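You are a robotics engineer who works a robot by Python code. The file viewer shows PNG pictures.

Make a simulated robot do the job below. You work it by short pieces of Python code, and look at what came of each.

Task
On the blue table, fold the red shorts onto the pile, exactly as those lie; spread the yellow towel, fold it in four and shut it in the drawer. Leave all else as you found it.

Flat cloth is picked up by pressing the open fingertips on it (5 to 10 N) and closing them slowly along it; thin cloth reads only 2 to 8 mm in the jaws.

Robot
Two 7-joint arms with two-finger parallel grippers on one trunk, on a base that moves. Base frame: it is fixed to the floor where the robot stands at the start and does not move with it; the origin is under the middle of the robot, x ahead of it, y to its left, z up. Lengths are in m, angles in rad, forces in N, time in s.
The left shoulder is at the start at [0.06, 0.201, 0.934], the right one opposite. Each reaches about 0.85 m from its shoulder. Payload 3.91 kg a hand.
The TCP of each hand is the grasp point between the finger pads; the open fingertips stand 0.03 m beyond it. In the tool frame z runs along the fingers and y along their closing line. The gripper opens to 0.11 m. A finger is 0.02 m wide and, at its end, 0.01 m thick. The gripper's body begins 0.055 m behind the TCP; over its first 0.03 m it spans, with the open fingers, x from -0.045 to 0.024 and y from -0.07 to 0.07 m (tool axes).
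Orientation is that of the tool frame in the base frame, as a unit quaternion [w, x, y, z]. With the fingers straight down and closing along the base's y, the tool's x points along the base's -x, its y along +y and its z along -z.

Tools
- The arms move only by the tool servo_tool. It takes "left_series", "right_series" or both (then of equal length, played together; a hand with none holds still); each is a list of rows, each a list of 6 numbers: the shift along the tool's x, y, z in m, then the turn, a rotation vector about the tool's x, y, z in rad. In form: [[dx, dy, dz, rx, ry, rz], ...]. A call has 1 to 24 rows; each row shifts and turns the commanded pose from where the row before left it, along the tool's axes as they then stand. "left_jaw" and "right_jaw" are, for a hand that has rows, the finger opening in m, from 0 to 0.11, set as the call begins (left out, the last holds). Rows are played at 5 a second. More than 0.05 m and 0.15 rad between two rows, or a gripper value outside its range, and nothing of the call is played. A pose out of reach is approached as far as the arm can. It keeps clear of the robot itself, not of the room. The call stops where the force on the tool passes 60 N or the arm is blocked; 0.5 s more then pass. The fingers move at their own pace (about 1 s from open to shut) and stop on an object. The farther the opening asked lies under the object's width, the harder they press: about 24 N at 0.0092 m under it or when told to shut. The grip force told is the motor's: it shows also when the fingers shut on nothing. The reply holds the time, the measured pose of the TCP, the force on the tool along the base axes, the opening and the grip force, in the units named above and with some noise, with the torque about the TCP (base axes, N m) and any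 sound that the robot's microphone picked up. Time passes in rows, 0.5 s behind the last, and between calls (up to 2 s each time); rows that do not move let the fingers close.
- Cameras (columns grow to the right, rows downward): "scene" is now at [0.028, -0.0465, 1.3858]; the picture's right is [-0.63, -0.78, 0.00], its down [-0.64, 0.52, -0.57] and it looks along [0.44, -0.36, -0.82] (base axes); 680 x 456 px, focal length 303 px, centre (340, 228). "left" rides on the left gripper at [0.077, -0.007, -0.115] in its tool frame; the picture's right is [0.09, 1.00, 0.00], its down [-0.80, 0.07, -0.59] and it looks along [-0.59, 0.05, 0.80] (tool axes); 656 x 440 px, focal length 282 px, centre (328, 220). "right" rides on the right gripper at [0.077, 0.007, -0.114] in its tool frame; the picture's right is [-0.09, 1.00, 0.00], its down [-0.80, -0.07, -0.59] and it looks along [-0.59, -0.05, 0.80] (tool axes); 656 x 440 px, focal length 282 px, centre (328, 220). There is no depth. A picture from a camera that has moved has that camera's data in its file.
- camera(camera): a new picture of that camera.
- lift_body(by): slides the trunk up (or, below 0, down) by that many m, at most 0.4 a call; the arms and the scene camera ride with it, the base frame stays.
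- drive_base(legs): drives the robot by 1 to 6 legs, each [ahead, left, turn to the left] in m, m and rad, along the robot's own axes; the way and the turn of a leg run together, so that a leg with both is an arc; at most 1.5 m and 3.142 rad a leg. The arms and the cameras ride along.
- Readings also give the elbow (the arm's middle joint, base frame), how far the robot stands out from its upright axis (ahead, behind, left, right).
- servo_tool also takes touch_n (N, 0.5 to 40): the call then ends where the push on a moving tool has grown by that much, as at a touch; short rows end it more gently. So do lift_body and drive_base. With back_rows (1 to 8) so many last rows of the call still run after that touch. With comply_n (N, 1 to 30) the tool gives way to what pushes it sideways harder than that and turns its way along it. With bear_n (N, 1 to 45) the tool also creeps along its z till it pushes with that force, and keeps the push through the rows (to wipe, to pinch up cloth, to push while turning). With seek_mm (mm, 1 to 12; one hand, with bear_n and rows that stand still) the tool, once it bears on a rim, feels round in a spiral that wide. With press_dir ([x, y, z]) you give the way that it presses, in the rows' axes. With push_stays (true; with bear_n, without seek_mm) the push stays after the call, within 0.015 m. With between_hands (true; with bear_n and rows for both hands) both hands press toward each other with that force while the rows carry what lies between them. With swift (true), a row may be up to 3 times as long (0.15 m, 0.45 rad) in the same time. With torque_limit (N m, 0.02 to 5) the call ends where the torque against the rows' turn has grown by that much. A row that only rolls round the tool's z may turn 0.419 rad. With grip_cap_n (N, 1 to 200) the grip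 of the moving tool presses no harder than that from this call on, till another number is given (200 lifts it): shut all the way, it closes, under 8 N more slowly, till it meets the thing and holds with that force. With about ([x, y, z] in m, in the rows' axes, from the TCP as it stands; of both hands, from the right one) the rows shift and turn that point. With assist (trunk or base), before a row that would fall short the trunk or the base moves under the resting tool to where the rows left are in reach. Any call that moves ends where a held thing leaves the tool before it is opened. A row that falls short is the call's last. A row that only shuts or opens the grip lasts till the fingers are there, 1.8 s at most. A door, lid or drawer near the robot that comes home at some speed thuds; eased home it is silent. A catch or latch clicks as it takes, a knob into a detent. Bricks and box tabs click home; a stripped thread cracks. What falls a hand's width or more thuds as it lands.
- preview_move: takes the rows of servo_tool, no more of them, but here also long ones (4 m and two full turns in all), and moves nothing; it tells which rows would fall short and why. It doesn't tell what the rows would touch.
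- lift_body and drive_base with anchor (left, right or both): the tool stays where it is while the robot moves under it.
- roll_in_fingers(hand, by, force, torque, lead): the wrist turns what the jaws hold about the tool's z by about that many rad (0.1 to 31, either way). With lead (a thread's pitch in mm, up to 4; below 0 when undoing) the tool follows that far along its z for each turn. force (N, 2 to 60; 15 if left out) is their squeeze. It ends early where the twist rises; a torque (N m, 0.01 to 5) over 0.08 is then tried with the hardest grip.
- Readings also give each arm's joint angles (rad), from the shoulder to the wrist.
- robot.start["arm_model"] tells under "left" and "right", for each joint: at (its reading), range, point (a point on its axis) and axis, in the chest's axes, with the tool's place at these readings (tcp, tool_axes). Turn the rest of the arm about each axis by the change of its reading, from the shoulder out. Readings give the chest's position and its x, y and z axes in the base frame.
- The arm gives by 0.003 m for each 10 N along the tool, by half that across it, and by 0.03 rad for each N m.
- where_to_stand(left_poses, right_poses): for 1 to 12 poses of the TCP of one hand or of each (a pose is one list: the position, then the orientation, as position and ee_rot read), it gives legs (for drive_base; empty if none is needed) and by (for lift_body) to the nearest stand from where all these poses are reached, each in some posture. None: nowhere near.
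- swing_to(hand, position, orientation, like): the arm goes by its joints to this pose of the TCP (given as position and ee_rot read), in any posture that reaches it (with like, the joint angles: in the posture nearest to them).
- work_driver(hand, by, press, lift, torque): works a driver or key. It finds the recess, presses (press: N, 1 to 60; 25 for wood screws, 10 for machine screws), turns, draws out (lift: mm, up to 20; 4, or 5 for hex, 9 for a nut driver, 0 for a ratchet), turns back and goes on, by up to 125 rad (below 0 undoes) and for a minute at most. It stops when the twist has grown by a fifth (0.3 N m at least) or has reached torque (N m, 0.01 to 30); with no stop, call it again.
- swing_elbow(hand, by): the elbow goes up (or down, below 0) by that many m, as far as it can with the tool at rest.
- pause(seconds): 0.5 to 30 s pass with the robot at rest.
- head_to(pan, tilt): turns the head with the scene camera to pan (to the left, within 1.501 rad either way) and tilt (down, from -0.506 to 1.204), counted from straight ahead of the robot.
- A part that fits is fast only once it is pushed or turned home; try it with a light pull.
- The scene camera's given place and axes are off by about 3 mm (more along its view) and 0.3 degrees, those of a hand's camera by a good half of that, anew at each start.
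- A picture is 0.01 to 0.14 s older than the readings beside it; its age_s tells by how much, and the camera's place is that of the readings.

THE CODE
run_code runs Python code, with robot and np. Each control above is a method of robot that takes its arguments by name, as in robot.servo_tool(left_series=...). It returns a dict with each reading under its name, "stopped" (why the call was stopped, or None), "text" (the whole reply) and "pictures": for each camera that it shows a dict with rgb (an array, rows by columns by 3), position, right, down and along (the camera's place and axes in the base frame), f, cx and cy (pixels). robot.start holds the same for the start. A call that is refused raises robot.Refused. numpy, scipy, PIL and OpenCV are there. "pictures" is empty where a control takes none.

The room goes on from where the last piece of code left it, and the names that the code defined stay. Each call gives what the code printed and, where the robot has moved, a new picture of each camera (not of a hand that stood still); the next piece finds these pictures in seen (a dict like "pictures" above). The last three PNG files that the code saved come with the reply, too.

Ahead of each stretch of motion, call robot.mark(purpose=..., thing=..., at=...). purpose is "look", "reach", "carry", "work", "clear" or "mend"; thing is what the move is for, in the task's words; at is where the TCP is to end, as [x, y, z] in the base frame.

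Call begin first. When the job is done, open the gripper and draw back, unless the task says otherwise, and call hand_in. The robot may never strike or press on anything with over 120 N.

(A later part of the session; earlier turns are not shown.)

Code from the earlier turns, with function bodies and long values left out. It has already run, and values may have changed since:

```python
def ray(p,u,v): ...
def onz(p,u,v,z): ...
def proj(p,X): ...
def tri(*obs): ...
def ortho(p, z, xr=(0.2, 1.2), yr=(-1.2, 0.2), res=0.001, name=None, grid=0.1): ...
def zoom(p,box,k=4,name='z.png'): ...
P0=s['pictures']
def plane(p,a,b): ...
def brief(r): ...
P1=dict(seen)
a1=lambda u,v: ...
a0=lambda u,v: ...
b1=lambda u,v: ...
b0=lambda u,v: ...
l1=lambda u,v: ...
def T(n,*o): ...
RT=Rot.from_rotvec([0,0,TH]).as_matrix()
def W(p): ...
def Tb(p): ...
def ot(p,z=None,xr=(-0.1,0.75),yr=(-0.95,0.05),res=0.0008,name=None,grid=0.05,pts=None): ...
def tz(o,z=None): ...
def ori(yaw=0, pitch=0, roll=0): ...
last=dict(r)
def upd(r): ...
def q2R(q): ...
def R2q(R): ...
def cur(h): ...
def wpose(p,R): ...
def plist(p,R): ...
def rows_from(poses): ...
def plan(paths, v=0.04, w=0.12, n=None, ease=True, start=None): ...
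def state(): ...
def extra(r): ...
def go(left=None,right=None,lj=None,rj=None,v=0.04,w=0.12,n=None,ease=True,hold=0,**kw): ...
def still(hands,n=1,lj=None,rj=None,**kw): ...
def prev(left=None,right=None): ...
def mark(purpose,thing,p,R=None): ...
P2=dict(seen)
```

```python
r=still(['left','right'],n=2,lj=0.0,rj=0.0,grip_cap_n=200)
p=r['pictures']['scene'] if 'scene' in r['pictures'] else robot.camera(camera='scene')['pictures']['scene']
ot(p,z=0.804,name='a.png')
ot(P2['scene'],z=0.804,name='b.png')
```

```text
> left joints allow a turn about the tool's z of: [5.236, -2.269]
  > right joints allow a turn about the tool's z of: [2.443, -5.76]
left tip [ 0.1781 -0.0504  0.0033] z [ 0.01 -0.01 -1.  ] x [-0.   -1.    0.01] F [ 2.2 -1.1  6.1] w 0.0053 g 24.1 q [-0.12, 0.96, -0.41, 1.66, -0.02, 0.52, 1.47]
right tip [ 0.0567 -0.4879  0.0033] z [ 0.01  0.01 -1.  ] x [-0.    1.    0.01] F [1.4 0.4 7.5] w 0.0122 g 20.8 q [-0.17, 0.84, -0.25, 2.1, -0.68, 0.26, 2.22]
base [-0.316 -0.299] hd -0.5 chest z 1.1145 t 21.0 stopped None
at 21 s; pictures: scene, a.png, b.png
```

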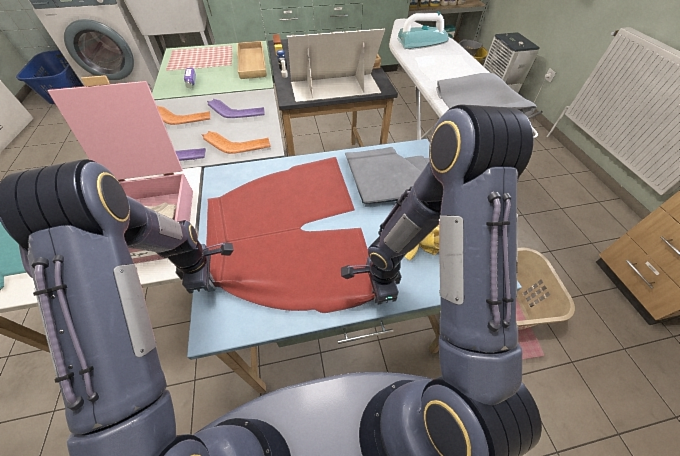

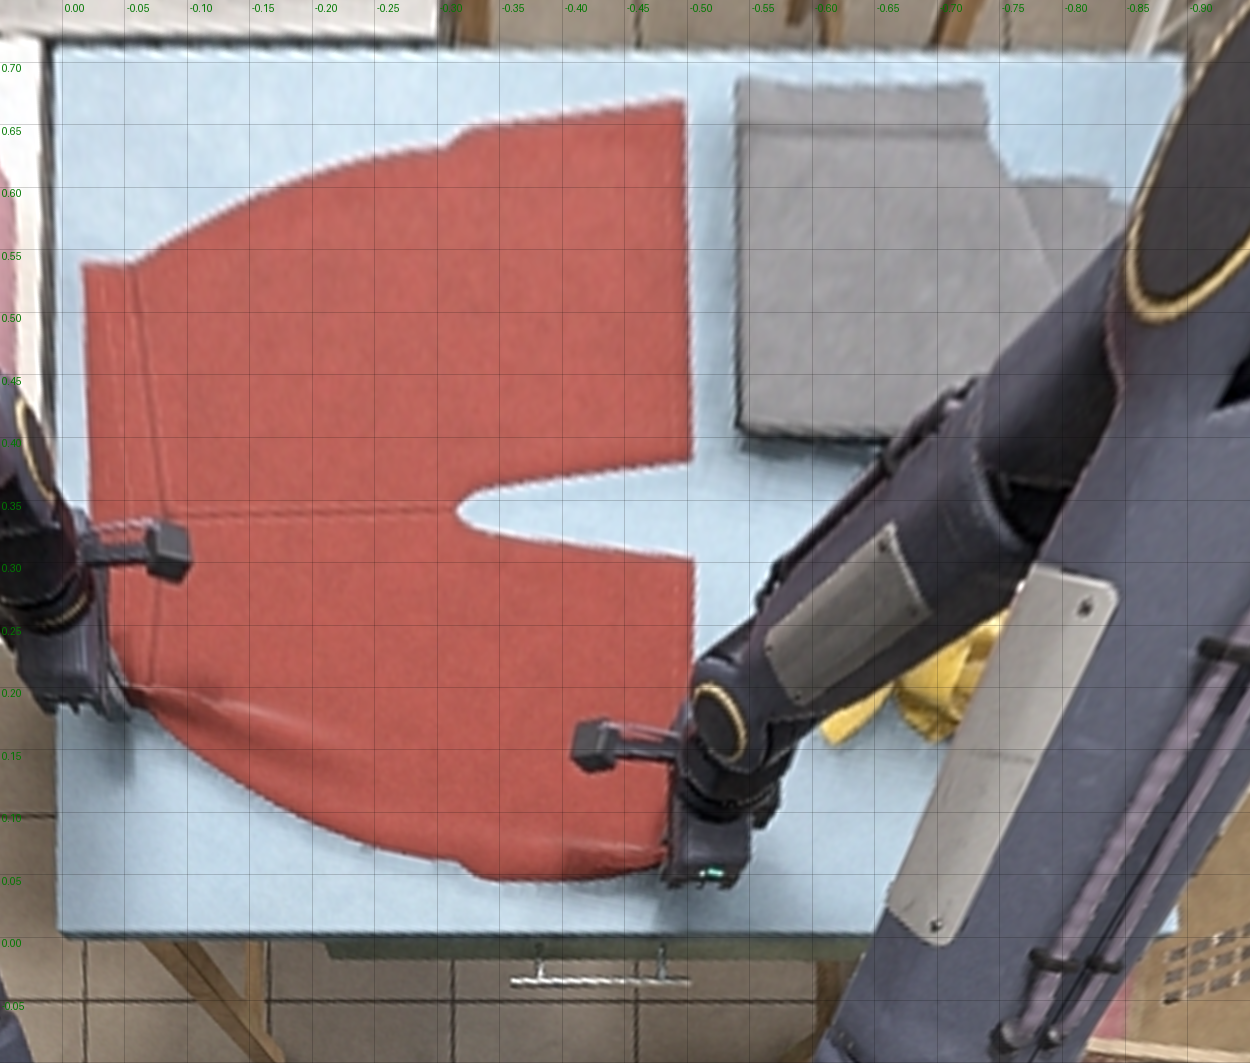

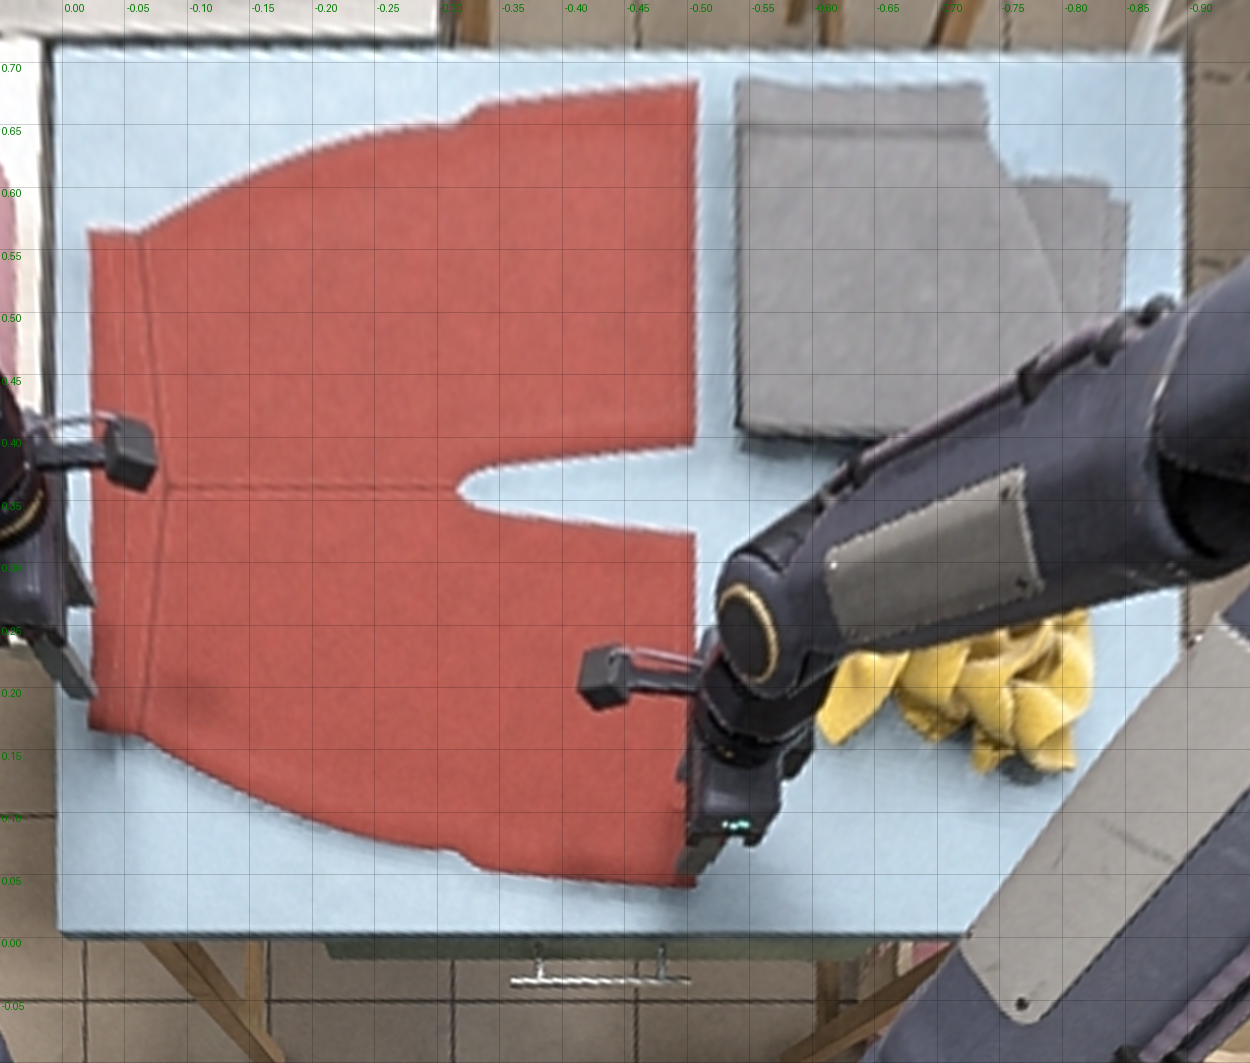

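```python
def pg(c,phi,r,y,dz=0.004): 
    return [c-r*np.cos(np.radians(phi)),y,dz+r*np.sin(np.radians(phi))]
W1=[(0.325,8),(0.295,25),(0.23,44),(0.165,62)]
L=[(pg(c-0.003,f,0.150,-0.05),ori(90)) for c,f in W1]
Rr=[(pg(c+0.003,f,0.279,-0.488),ori(-90)) for c,f in W1]
prev(left=L,right=Rr)
mark("work","red shorts",Rr[-1][0])
r=go(left=L,right=Rr,v=0.022)
```

```text
every row is in reach
  > left joints allow a turn about the tool's z of: [5.236, -2.443]
  > right joints allow a turn about the tool's z of: [1.047, -5.061]
left tip [ 0.0918 -0.0506  0.1342] z [-0.01  0.01 -1.  ] x [ 0.01 -1.   -0.01] F [ 0.1 -0.7 -0.8] w 0.0053 g 24.3 q [-0.39, 0.52, -0.58, 1.98, -0.13, 0.69, 1.56]
right tip [ 0.0378 -0.4875  0.2482] z [-0.  0. -1.] x [-0.  1.  0.] F [ 0.2  1.  -0.9] w 0.0034 g 24.2 q [-0.27, 0.15, -0.04, 2.03, -0.38, 1.08, 2.0]
base [-0.316 -0.299] hd -0.5 chest z 1.1144 t 24.1 stopped None
at 24 s; pictures: scene, right, left
```

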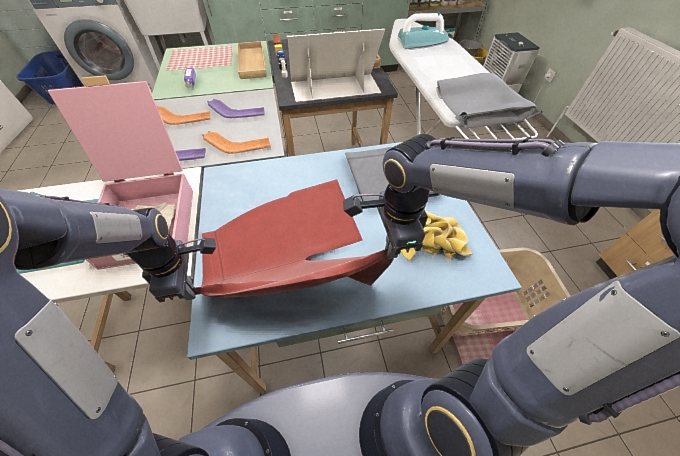

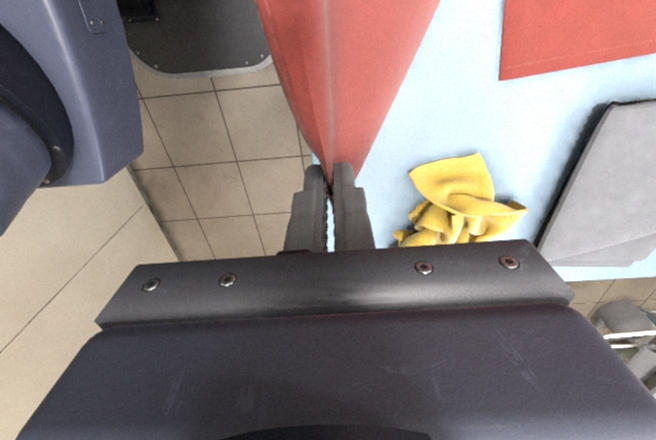

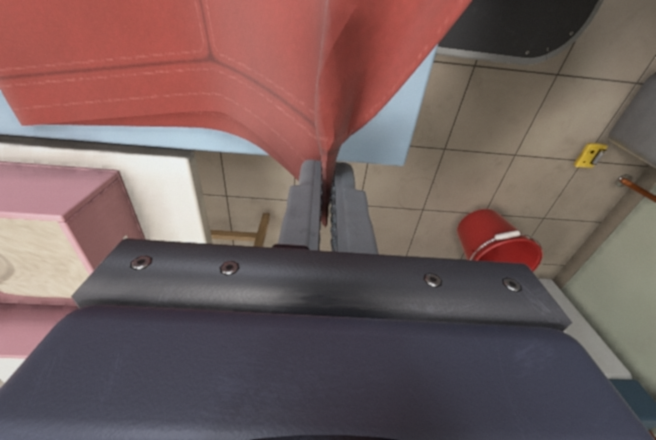

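```python
P3=dict(seen)
ot(P3['scene'],z=0.804,name='a.png')
zoom(P3['scene'],(170,160,450,330),5,'b.png')
print('waist far (left cam)',tz((P3['left'],20,125),0.806),'centre',tz((P3['left'],212,58),0.806))
print('hem far out (right cam) in',tz((P3['right'],500,80),0.804))
for y in (-0.50,-0.49,-0.48,-0.47):
  for uv in [(143,152),(103,182),(50,186),(120,0)]:
    o,d=ray(P3['right'],*uv);o=Tb(o);d=RT.T@d
    print(y,uv,np.round(o+d*(y-o[1])/d[1],3),end='; ')
  print()
```

```text
waist far (left cam) [ 0.38  -0.013] centre [ 0.192 -0.086]
hem far out (right cam) in [ 0.252 -0.498]
-0.5 (143, 152) [-0.136 -0.5    0.947]; -0.5 (103, 182) [-0.136 -0.5    1.004]; -0.5 (50, 186) [-0.179 -0.5    1.004]; -0.5 (120, 0) [ 0.749 -0.5    2.404]; 
-0.49 (143, 152) [-0.116 -0.49   0.975]; -0.49 (103, 182) [-0.116 -0.49   1.025]; -0.49 (50, 186) [-0.154 -0.49   1.025]; -0.49 (120, 0) [ 0.67  -0.49   2.269]; 
-0.48 (143, 152) [-0.096 -0.48   1.002]; -0.48 (103, 182) [-0.096 -0.48   1.046]; -0.48 (50, 186) [-0.129 -0.48   1.046]; -0.48 (120, 0) [ 0.592 -0.48   2.134]; 
-0.47 (143, 152) [-0.076 -0.47   1.03 ]; -0.47 (103, 182) [-0.076 -0.47   1.068]; -0.47 (50, 186) [-0.104 -0.47   1.067]; -0.47 (120, 0) [ 0.513 -0.47   1.999];
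at 24 s; pictures: a.png, b.png
```

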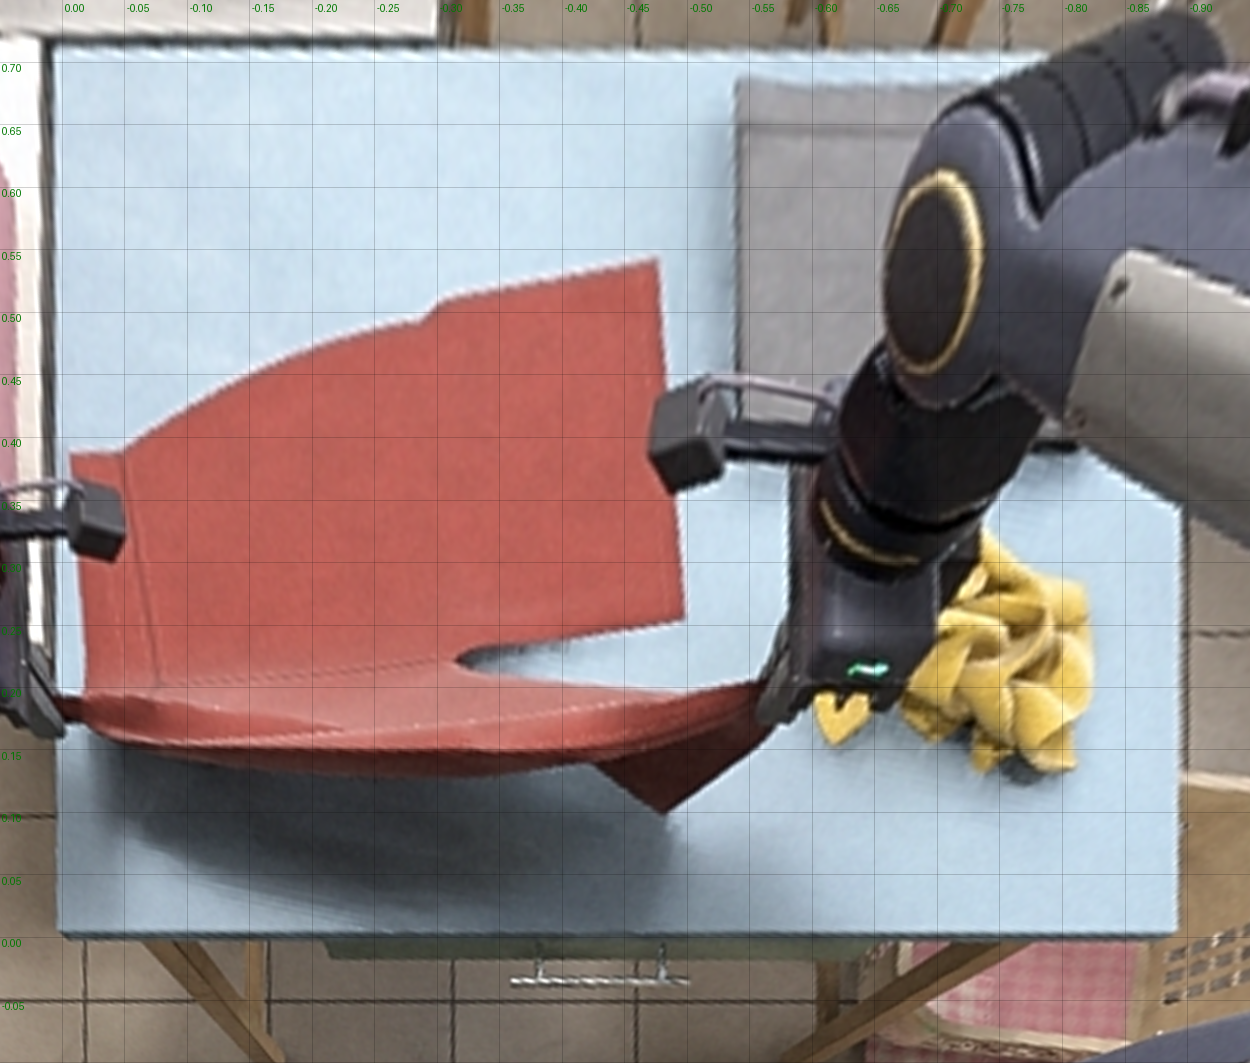

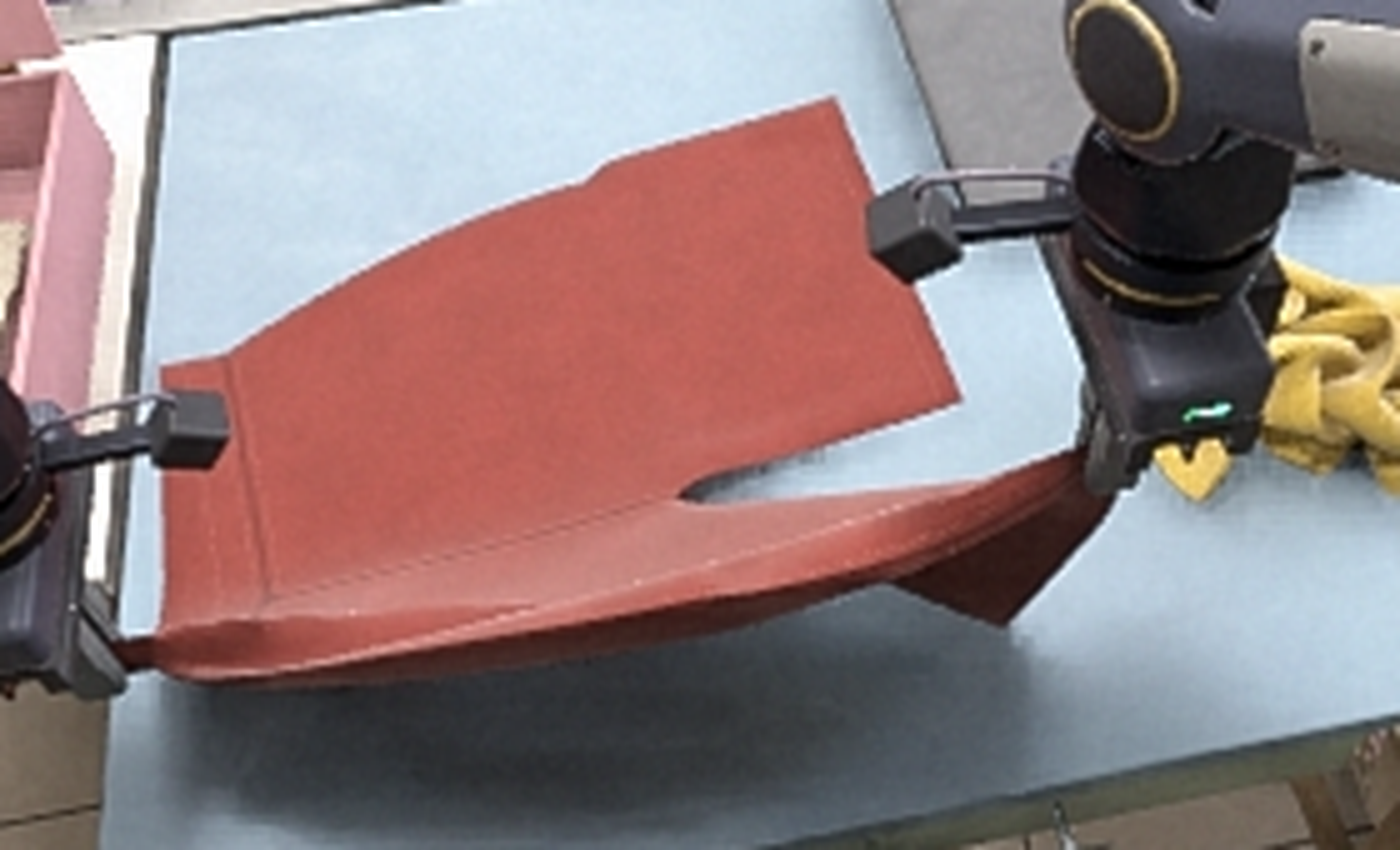

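```python
mark("work","red shorts",[0.492,-0.467,0.012])
r=go(left=[([0.105,-0.046,0.143],ori(92))],right=[([0.115,-0.484,0.272],ori(-88))],v=0.025)
```

```text
> left joints allow a turn about the tool's z of: [5.236, -2.443]
  > right joints allow a turn about the tool's z of: [1.222, -5.585]
left tip [ 0.1048 -0.0461  0.1436] z [-0. -0. -1.] x [ 0.03 -1.    0.  ] F [ 0.2 -1.1 -0.8] w 0.0053 g 24.0 q [-0.38, 0.51, -0.58, 1.94, -0.11, 0.72, 1.56]
right tip [ 0.1156 -0.4842  0.2709] z [-0.01 -0.   -1.  ] x [-0.03  1.   -0.  ] F [-0.2  0.7 -1.1] w 0.0034 g 24.3 q [-0.21, 0.33, 0.02, 1.73, -0.38, 1.2, 1.91]
base [-0.316 -0.299] hd -0.5 chest z 1.1142 t 26.1 stopped None
at 26 s; pictures: scene, right, left
```

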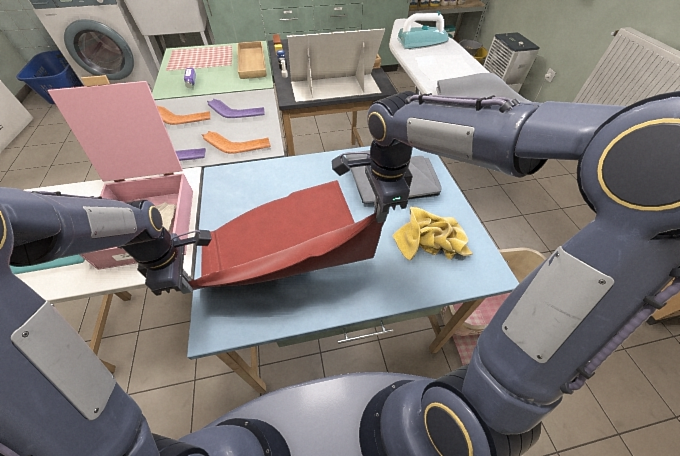

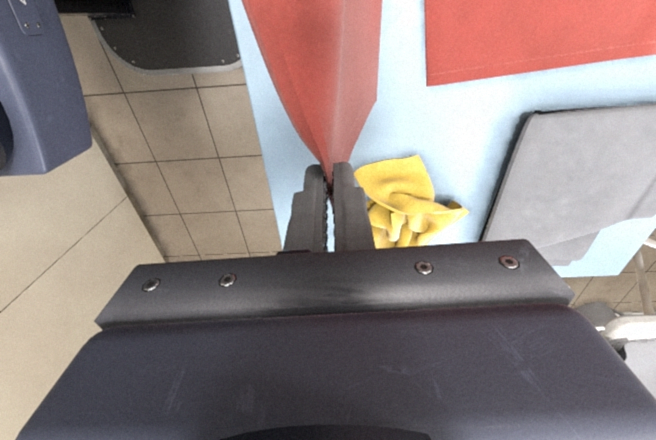

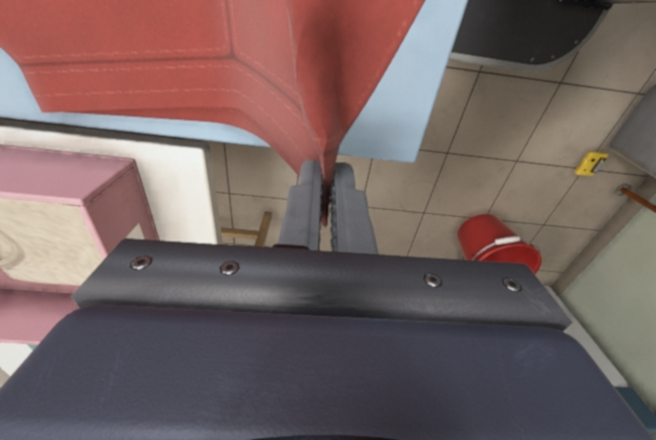

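```python
P4=dict(seen)
print('chest bottom corner',Tb(T('cb',(P3['right'],143,152),(P4['right'],92,145))))
print('chest top corner',Tb(T('ct',(P3['right'],103,182),(P4['right'],45,174))))
print('base screw',Tb(T('bs',(P2['right'],114,80),(P3['right'],163,64),(P4['right'],133,60))))
print('leg corner',Tb(T('lc',(P4['right'],377,100),(P4['scene'],375,257))))
for z in (0.2,0.25,0.3):
    print(z,[np.round(Tb(onz(P4['left'],u,v,z))[:2],3) for u,v in [(610,5),(545,62),(452,55)]],[np.round(Tb(onz(P1['right'],u,v,z))[:2],3) for u,v in [(388,0),(410,6),(450,0)]])
zoom(P4['right'],(0,0,300,200),4,'a.png')
zoom(P4['scene'],(170,160,450,330),5,'b.png')
```

```text
cb [ 0.2045 -0.5804  0.8684] [[-0.1, -0.3], [0.0, 0.3]]
chest bottom corner [-0.1935392  -0.52842237  0.8683652 ]
ct [ 0.2031 -0.5821  0.9428] [[0.0, 0.8], [-0.1, -0.7]]
chest top corner [-0.1951568  -0.52992573  0.94278868]
bs [ 0.0097 -0.5632  0.3932] [[-1.4, 0.6], [-1.3, -0.3], [2.3, -0.0]]
base screw [-0.38312971 -0.48067678  0.39322122]
lc [ 0.5681 -0.504   0.8185] [[-0.1, 2.9], [-1.2, 0.3]]
leg corner [ 0.17756059 -0.51052384  0.81853693]
0.2 [array([-0.583, -0.221]), array([-0.494, -0.084]), array([-0.232, -0.069])] [array([-0.103, -0.505]), array([-0.085, -0.445]), array([-0.087, -0.339])]
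0.25 [array([-0.544, -0.215]), array([-0.459, -0.086]), array([-0.213, -0.072])] [array([-0.103, -0.514]), array([-0.085, -0.457]), array([-0.088, -0.356])]
0.3 [array([-0.505, -0.209]), array([-0.425, -0.088]), array([-0.193, -0.075])] [array([-0.102, -0.522]), array([-0.085, -0.468]), array([-0.088, -0.373])]
at 26 s; pictures: a.png, b.png
```

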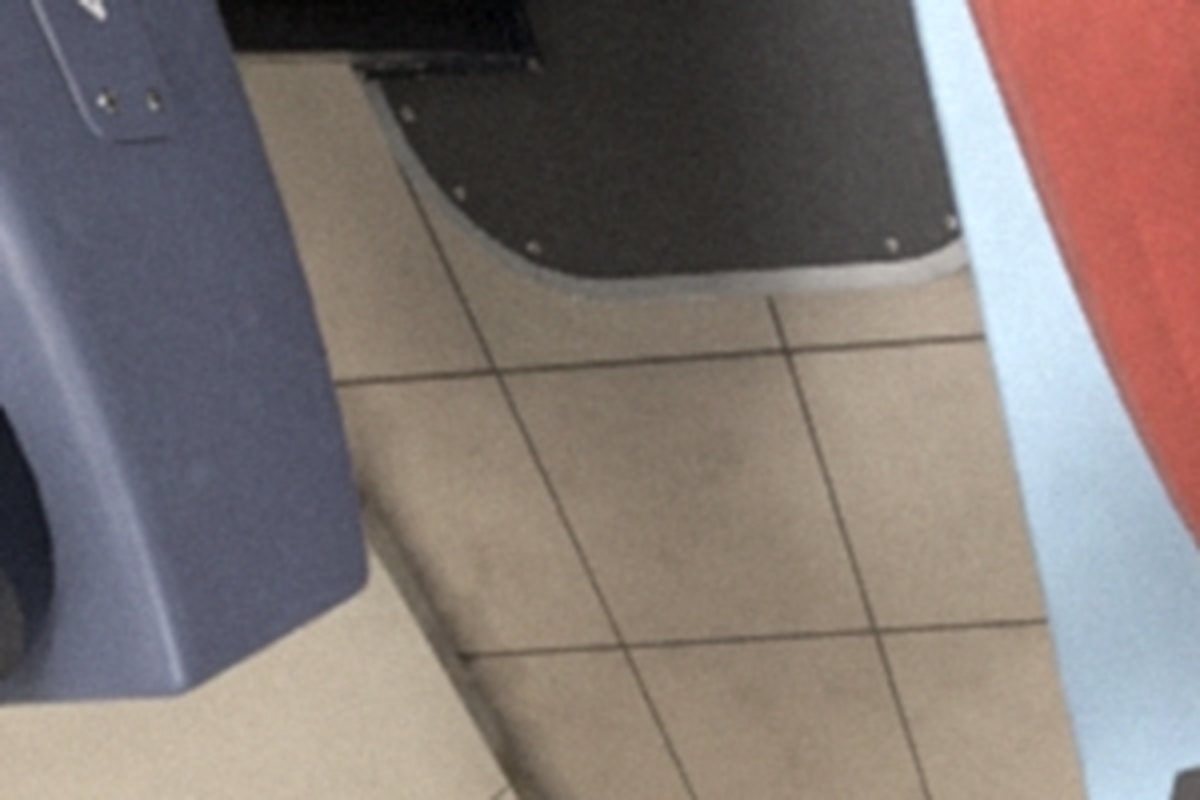

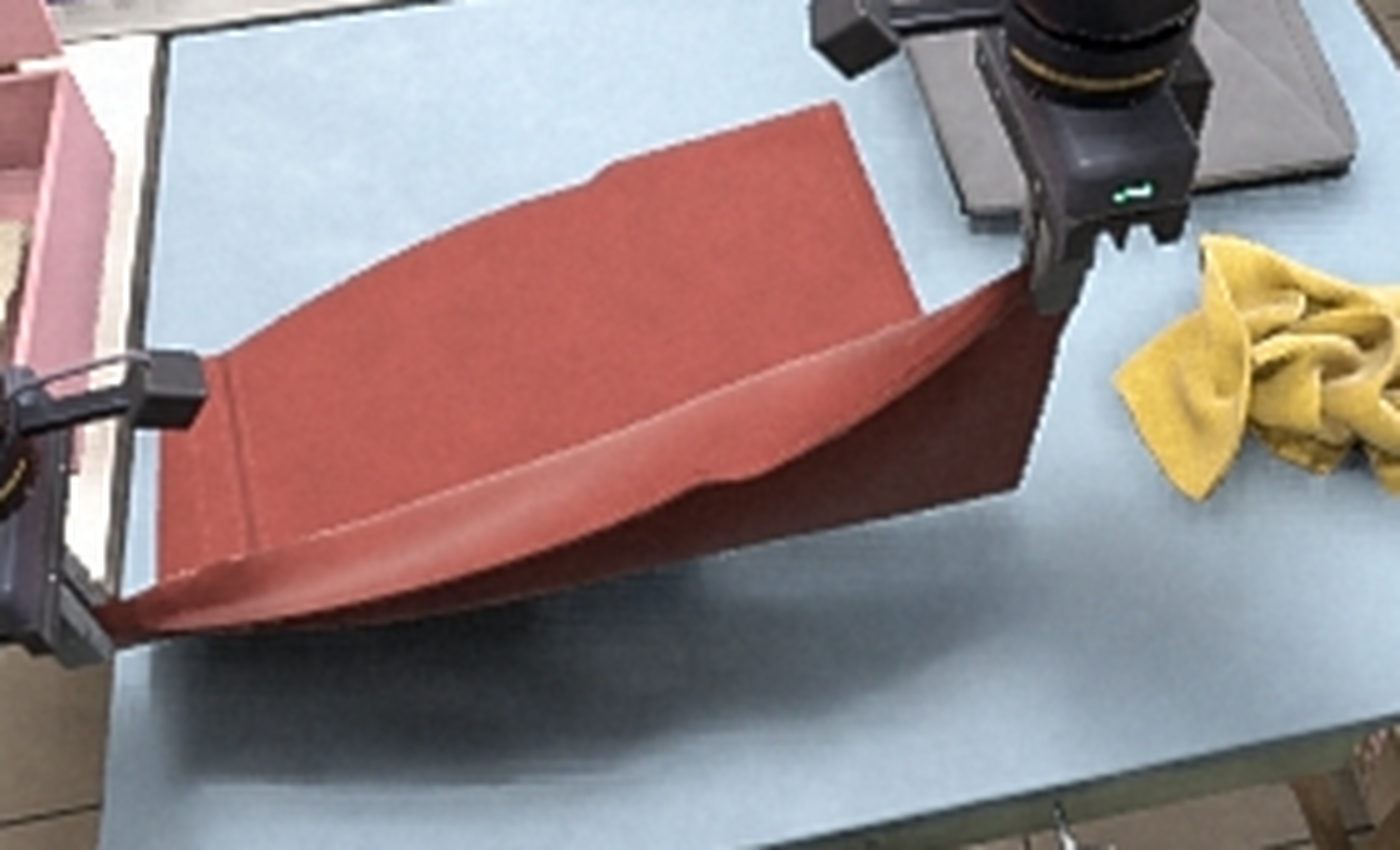

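```python
r=upd(robot.drive_base(legs=[[0.15,0.0,0.0]]));extra(r);state()
```

```text
left tip [ 0.2522 -0.0474  0.143 ] z [ 0.  0. -1.] x [ 0.03 -1.    0.  ] F [ 0.  -0.6 -0.3] w 0.0053 g 23.8 q [-0.38, 0.51, -0.58, 1.93, -0.11, 0.72, 1.56]
right tip [ 0.2629 -0.4854  0.2708] z [-0.01 -0.   -1.  ] x [-0.03  1.   -0.  ] F [-0.3  0.8 -1. ] w 0.0034 g 24.5 q [-0.21, 0.33, 0.01, 1.73, -0.38, 1.2, 1.91]
base [-0.173 -0.3  ] hd -0.7 chest z 1.1142 t 29.1 stopped None
at 29 s; pictures: scene, right, left
```

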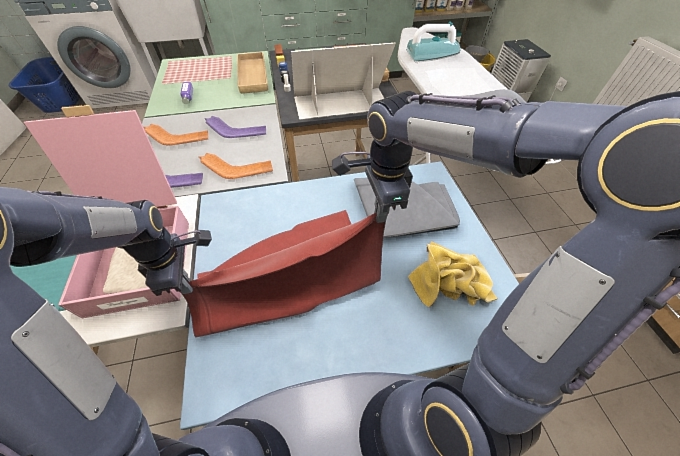

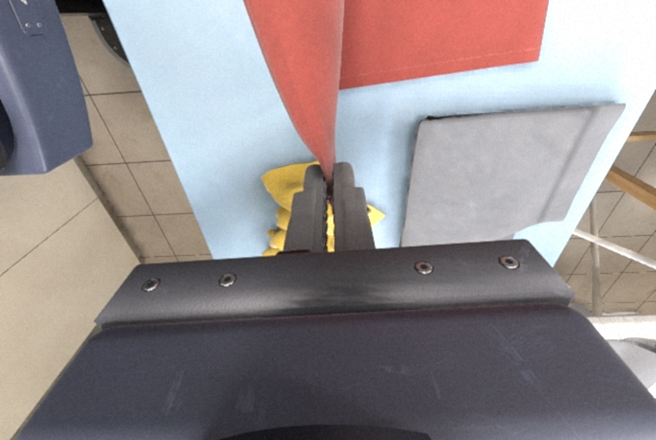

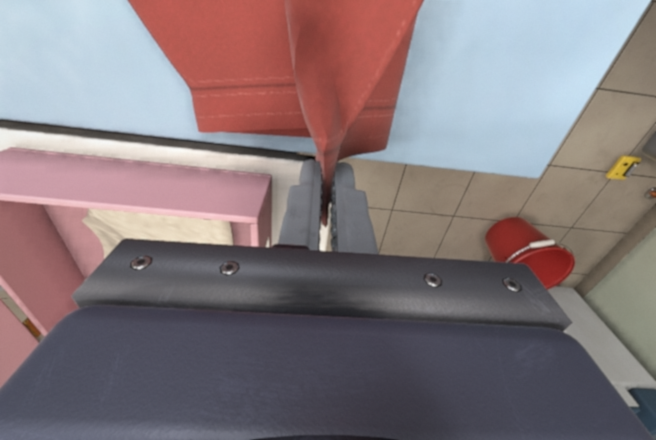

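```python
P5=dict(seen)
print('waist far',tz((P5['left'],199,131),0.805),tz((P5['left'],192,92),0.805))
print('hem far out',tz((P5['right'],539,61),0.805),tz((P5['right'],345,88),0.804))
ot(P5['right'],z=0.835,xr=(0.3,0.75),yr=(-0.9,-0.4),res=0.0005,name='a.png')
zoom(P5['scene'],(170,170,470,360),4,'b.png')
for pt in (0,-15,-25,-35):
    print(pt);prev(left=[([0.345,-0.037,0.012],ori(95,pt))],right=[([0.492,-0.467,0.012],ori(-85,pt))])
```

```text
waist far [ 0.379 -0.012] [ 0.38  -0.049]
hem far out [ 0.53  -0.476] [ 0.283 -0.494]
0
every row is in reach
-15
right hand would fall short: row 10, 11 (row 10: joint 4 at its end (1 is at the shoulder); short by 0.006 m and 0.0 rad; no clear posture reaches the last pose from here; it does with the base 0.1 m ahead and 0.0 to the left; it does with the tool turned by [0.436, -0.279, -0.105] rad about the base axes; with assist the robot looks for a place from which the rows are in reach)
-25
right hand would fall short: row 9, 10, 11 (row 9: joint 4 at its end (1 is at the shoulder); short by 0.013 m and 0.017 rad; no clear posture reaches the last pose from here; it does with the base 0.2 m ahead and 0.0 to the left; it does with the tool turned by [0.122, -0.506, -0.017] rad about the base axes; with assist the robot looks for a place from which the rows are in reach)
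-35
right hand would fall short: row 8, 9, 10, 11 (row 8: joint 4 at its end (1 is at the shoulder); short by 0.007 m and 0.017 rad; no clear posture reaches the last pose from here; it does with the base 0.2 m ahead and 0.0 to the left; with assist the robot looks for a place from which the rows are in reach)
at 32 s; pictures: scene, a.png, b.png
```

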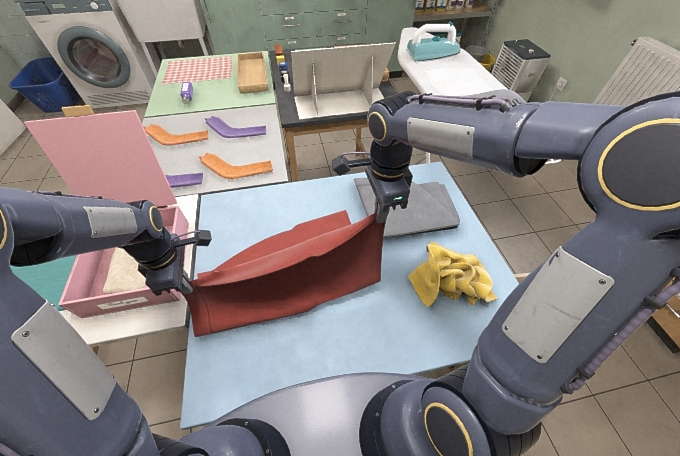

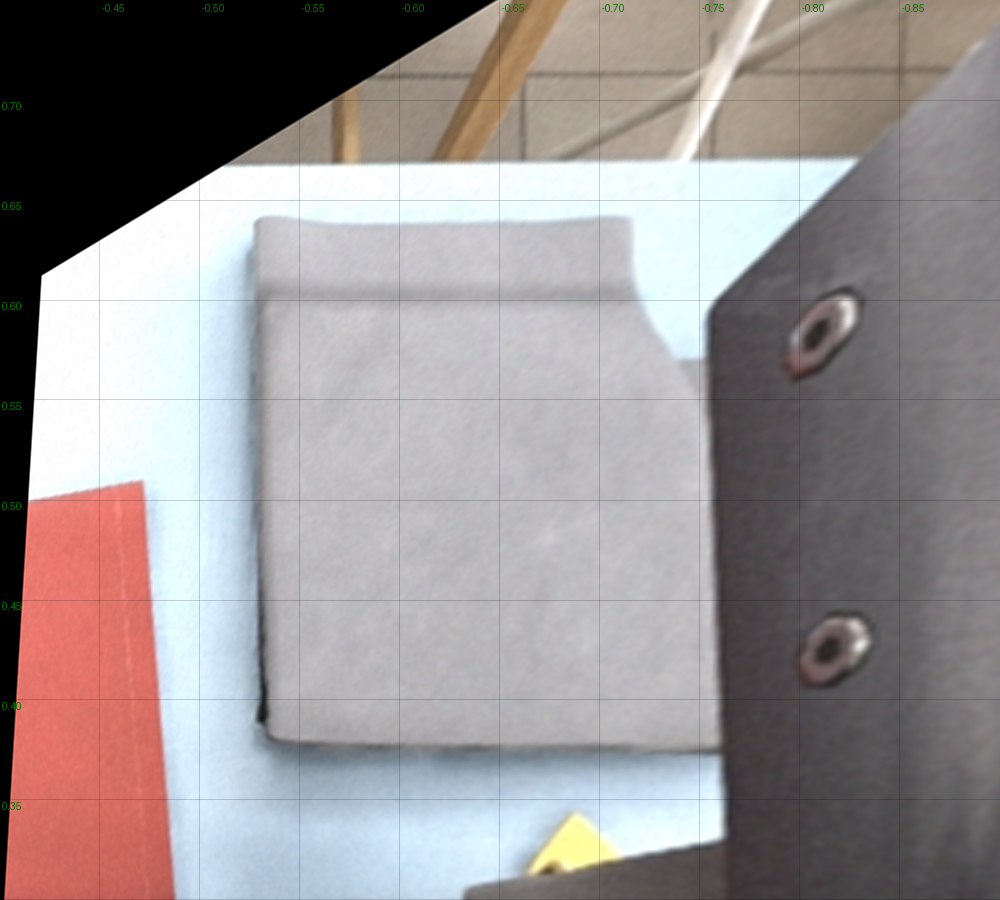

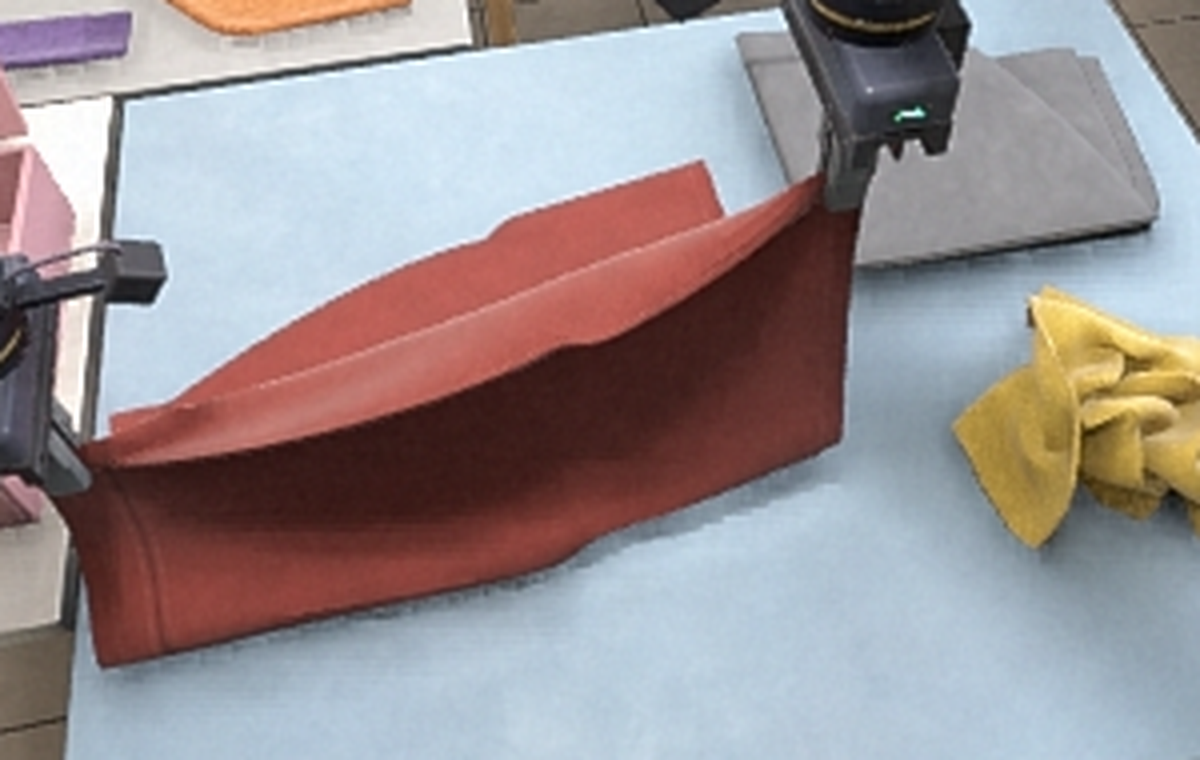

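```python
L=[([0.265,-0.045,0.128],ori(93,-6)),([0.312,-0.040,0.080],ori(94,-20)),([0.340,-0.036,0.030],ori(95,-32))]
Rr=[([0.290,-0.483,0.232],ori(-87,-6)),([0.405,-0.473,0.140],ori(-86,-10)),([0.484,-0.465,0.030],ori(-85,-9))]
prev(left=L,right=Rr)
r=go(left=L,right=Rr,v=0.025)
```

```text
every row is in reach
  > left joints allow a turn about the tool's z of: [4.887, -1.745]
  > right joints allow a turn about the tool's z of: [1.396, -4.712]
left tip [ 0.3396 -0.0361  0.0302] z [-0.53  0.   -0.85] x [ 0.07 -1.   -0.05] F [-0.1 -0.4 -0.3] w 0.0053 g 24.3 q [-0.04, 1.26, -0.47, 0.93, 0.03, 1.49, 1.52]
right tip [ 0.4841 -0.4652  0.0311] z [-0.16 -0.   -0.99] x [-0.08  1.    0.01] F [-0.2  0.1 -0.4] w 0.0034 g 23.9 q [-0.04, 1.46, -0.03, 0.42, -0.32, 1.44, 1.61]
base [-0.173 -0.3  ] hd -0.7 chest z 1.1141 t 35.6 stopped None
at 36 s; pictures: scene, right, left
```

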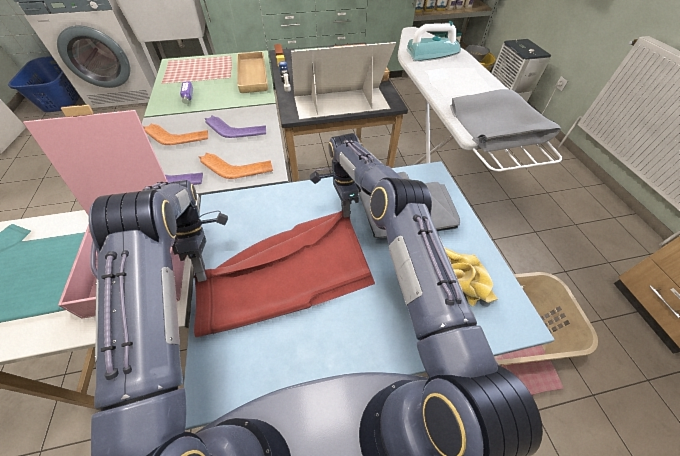

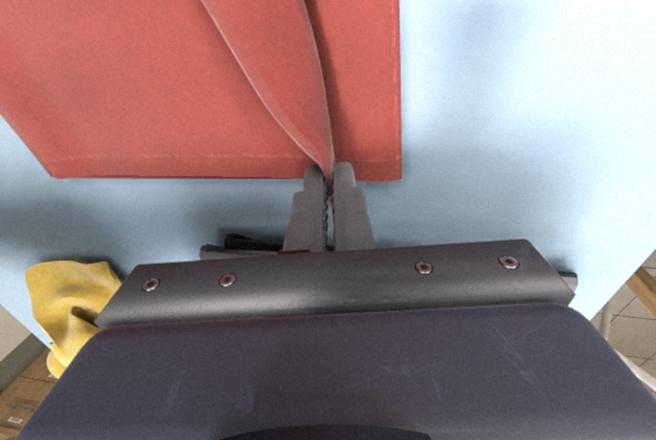

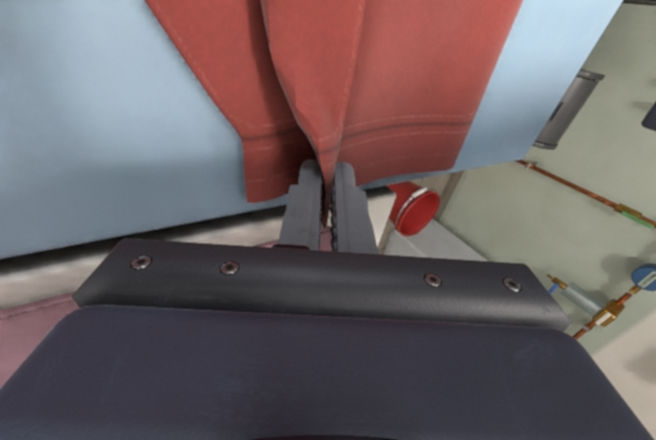

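```python
P6=dict(seen)
ot(P6['scene'],z=0.81,xr=(0.05,0.65),yr=(-0.6,0.05),res=0.0005,name='a.png')
ot(P6['right'],z=0.807,xr=(0.15,0.6),yr=(-0.6,-0.25),res=0.0005,name='b.png')
```

```text
at 36 s; pictures: a.png, b.png
```

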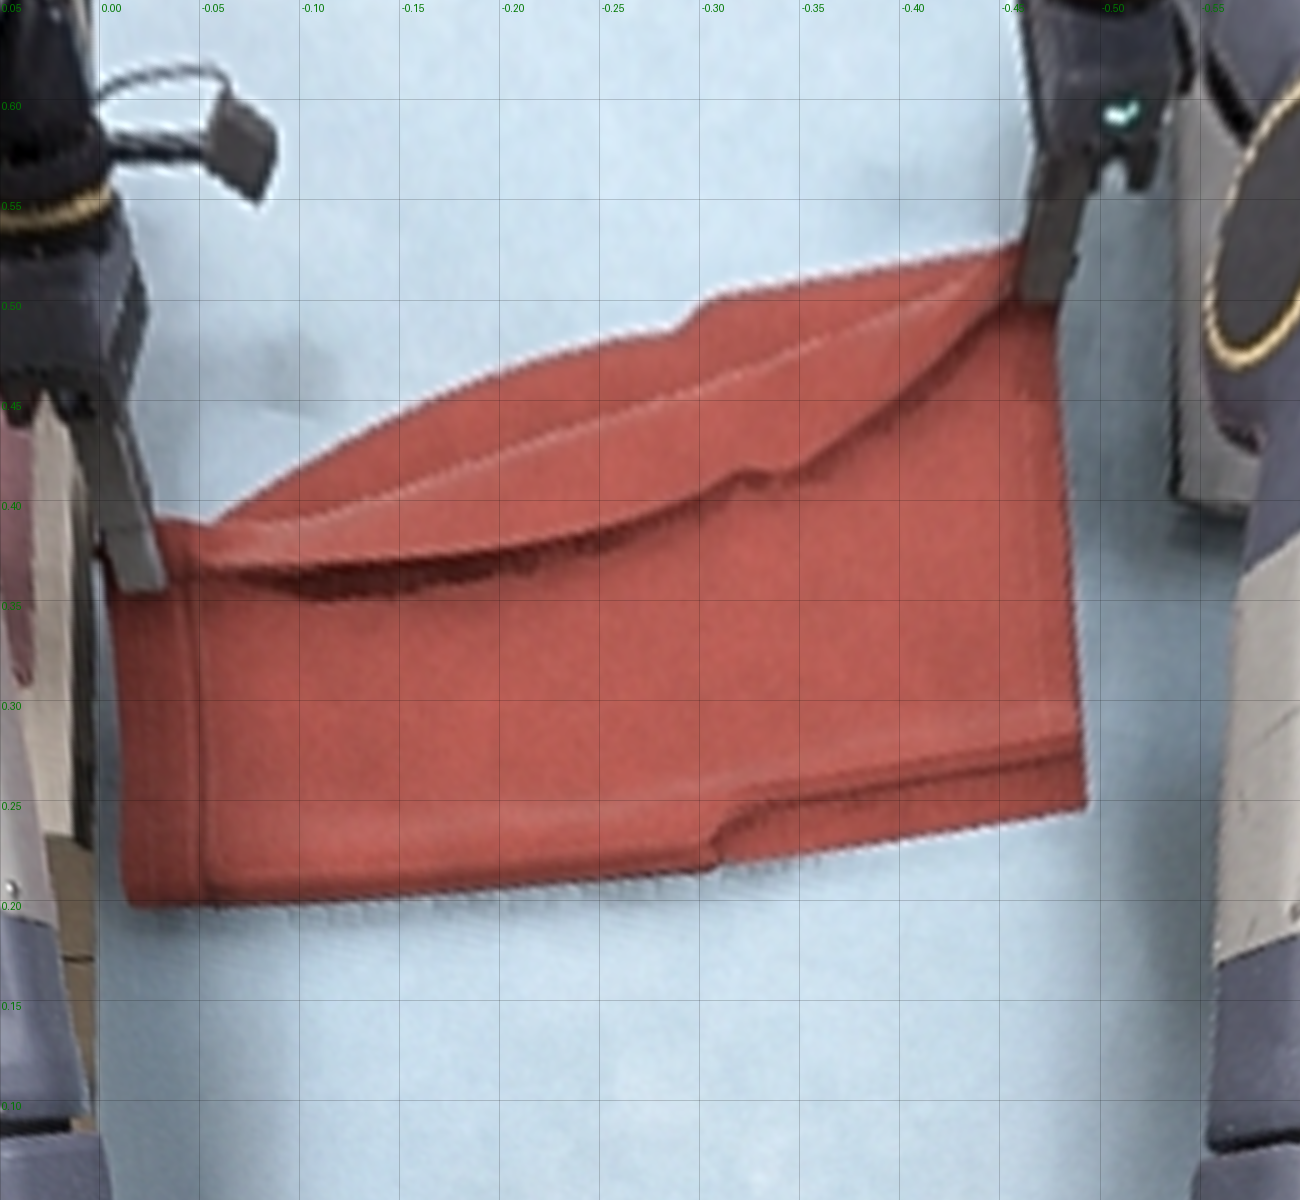

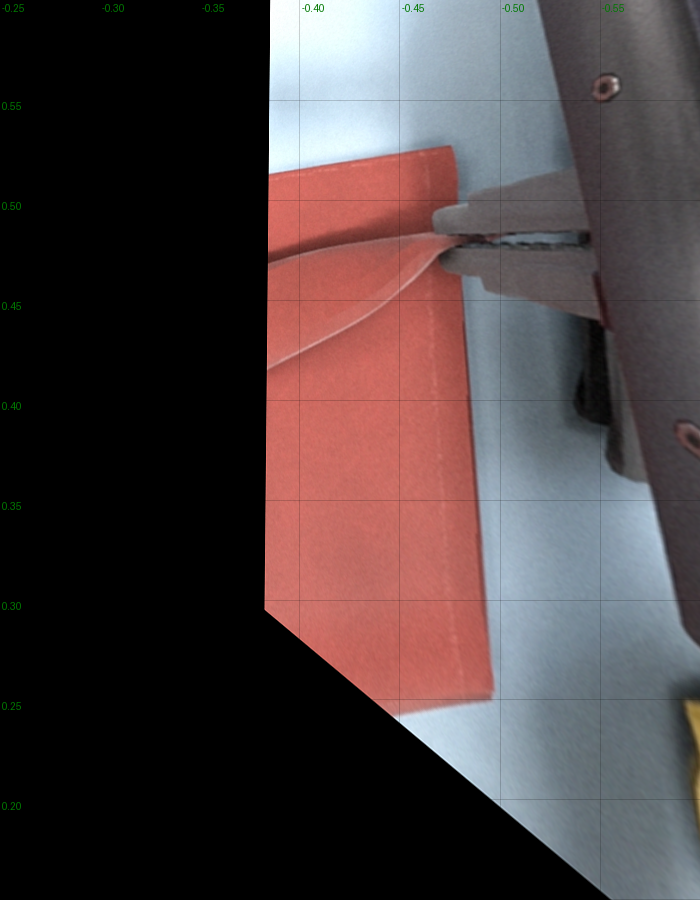

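```python
r=go(left=[([0.330,-0.036,0.018],ori(95,-34))],right=[([0.472,-0.466,0.014],ori(-85,-12))],v=0.008)
mark("clear","red shorts",[0.5,-0.466,0.08])
r=still(['left','right'],n=2,lj=0.045,rj=0.045)
```

```text
> left joints allow a turn about the tool's z of: [4.887, -1.745]
  > right joints allow a turn about the tool's z of: [1.396, -4.712]
left tip [ 0.3304 -0.0357  0.0182] z [-0.56 -0.01 -0.83] x [ 0.08 -1.   -0.05] F [ 0.9 -0.9  0.1] w 0.0053 g 23.8 q [-0.03, 1.29, -0.47, 0.93, 0.04, 1.5, 1.53]
right tip [ 0.4721 -0.4657  0.0162] z [-0.2   0.01 -0.98] x [-0.09  1.    0.02] F [1.1 0.2 5.8] w 0.0036 g 24.5 q [-0.03, 1.48, -0.03, 0.44, -0.31, 1.45, 1.6]
base [-0.173 -0.3  ] hd -0.7 chest z 1.1142 t 37.1 stopped None
  > left joints allow a turn about the tool's z of: [4.887, -1.745]
  > right joints allow a turn about the tool's z of: [1.396, -4.712]
left tip [ 0.3299 -0.0364  0.0209] z [-0.56 -0.01 -0.83] x [ 0.08 -1.   -0.04] F [-2.5 -0.4  8.4] w 0.0439 g 0.0 q [-0.03, 1.29, -0.47, 0.93, 0.04, 1.51, 1.52]
right tip [ 0.4723 -0.4661  0.0167] z [-0.21  0.01 -0.98] x [-0.09  1.    0.02] F [ 0.2 -0.4 -0.3] w 0.0451 g 0.0 q [-0.03, 1.5, -0.03, 0.4, -0.31, 1.47, 1.6]
base [-0.173 -0.3  ] hd -0.7 chest z 1.1142 t 39.1 stopped None
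at 39 s; pictures: scene, right, left
```

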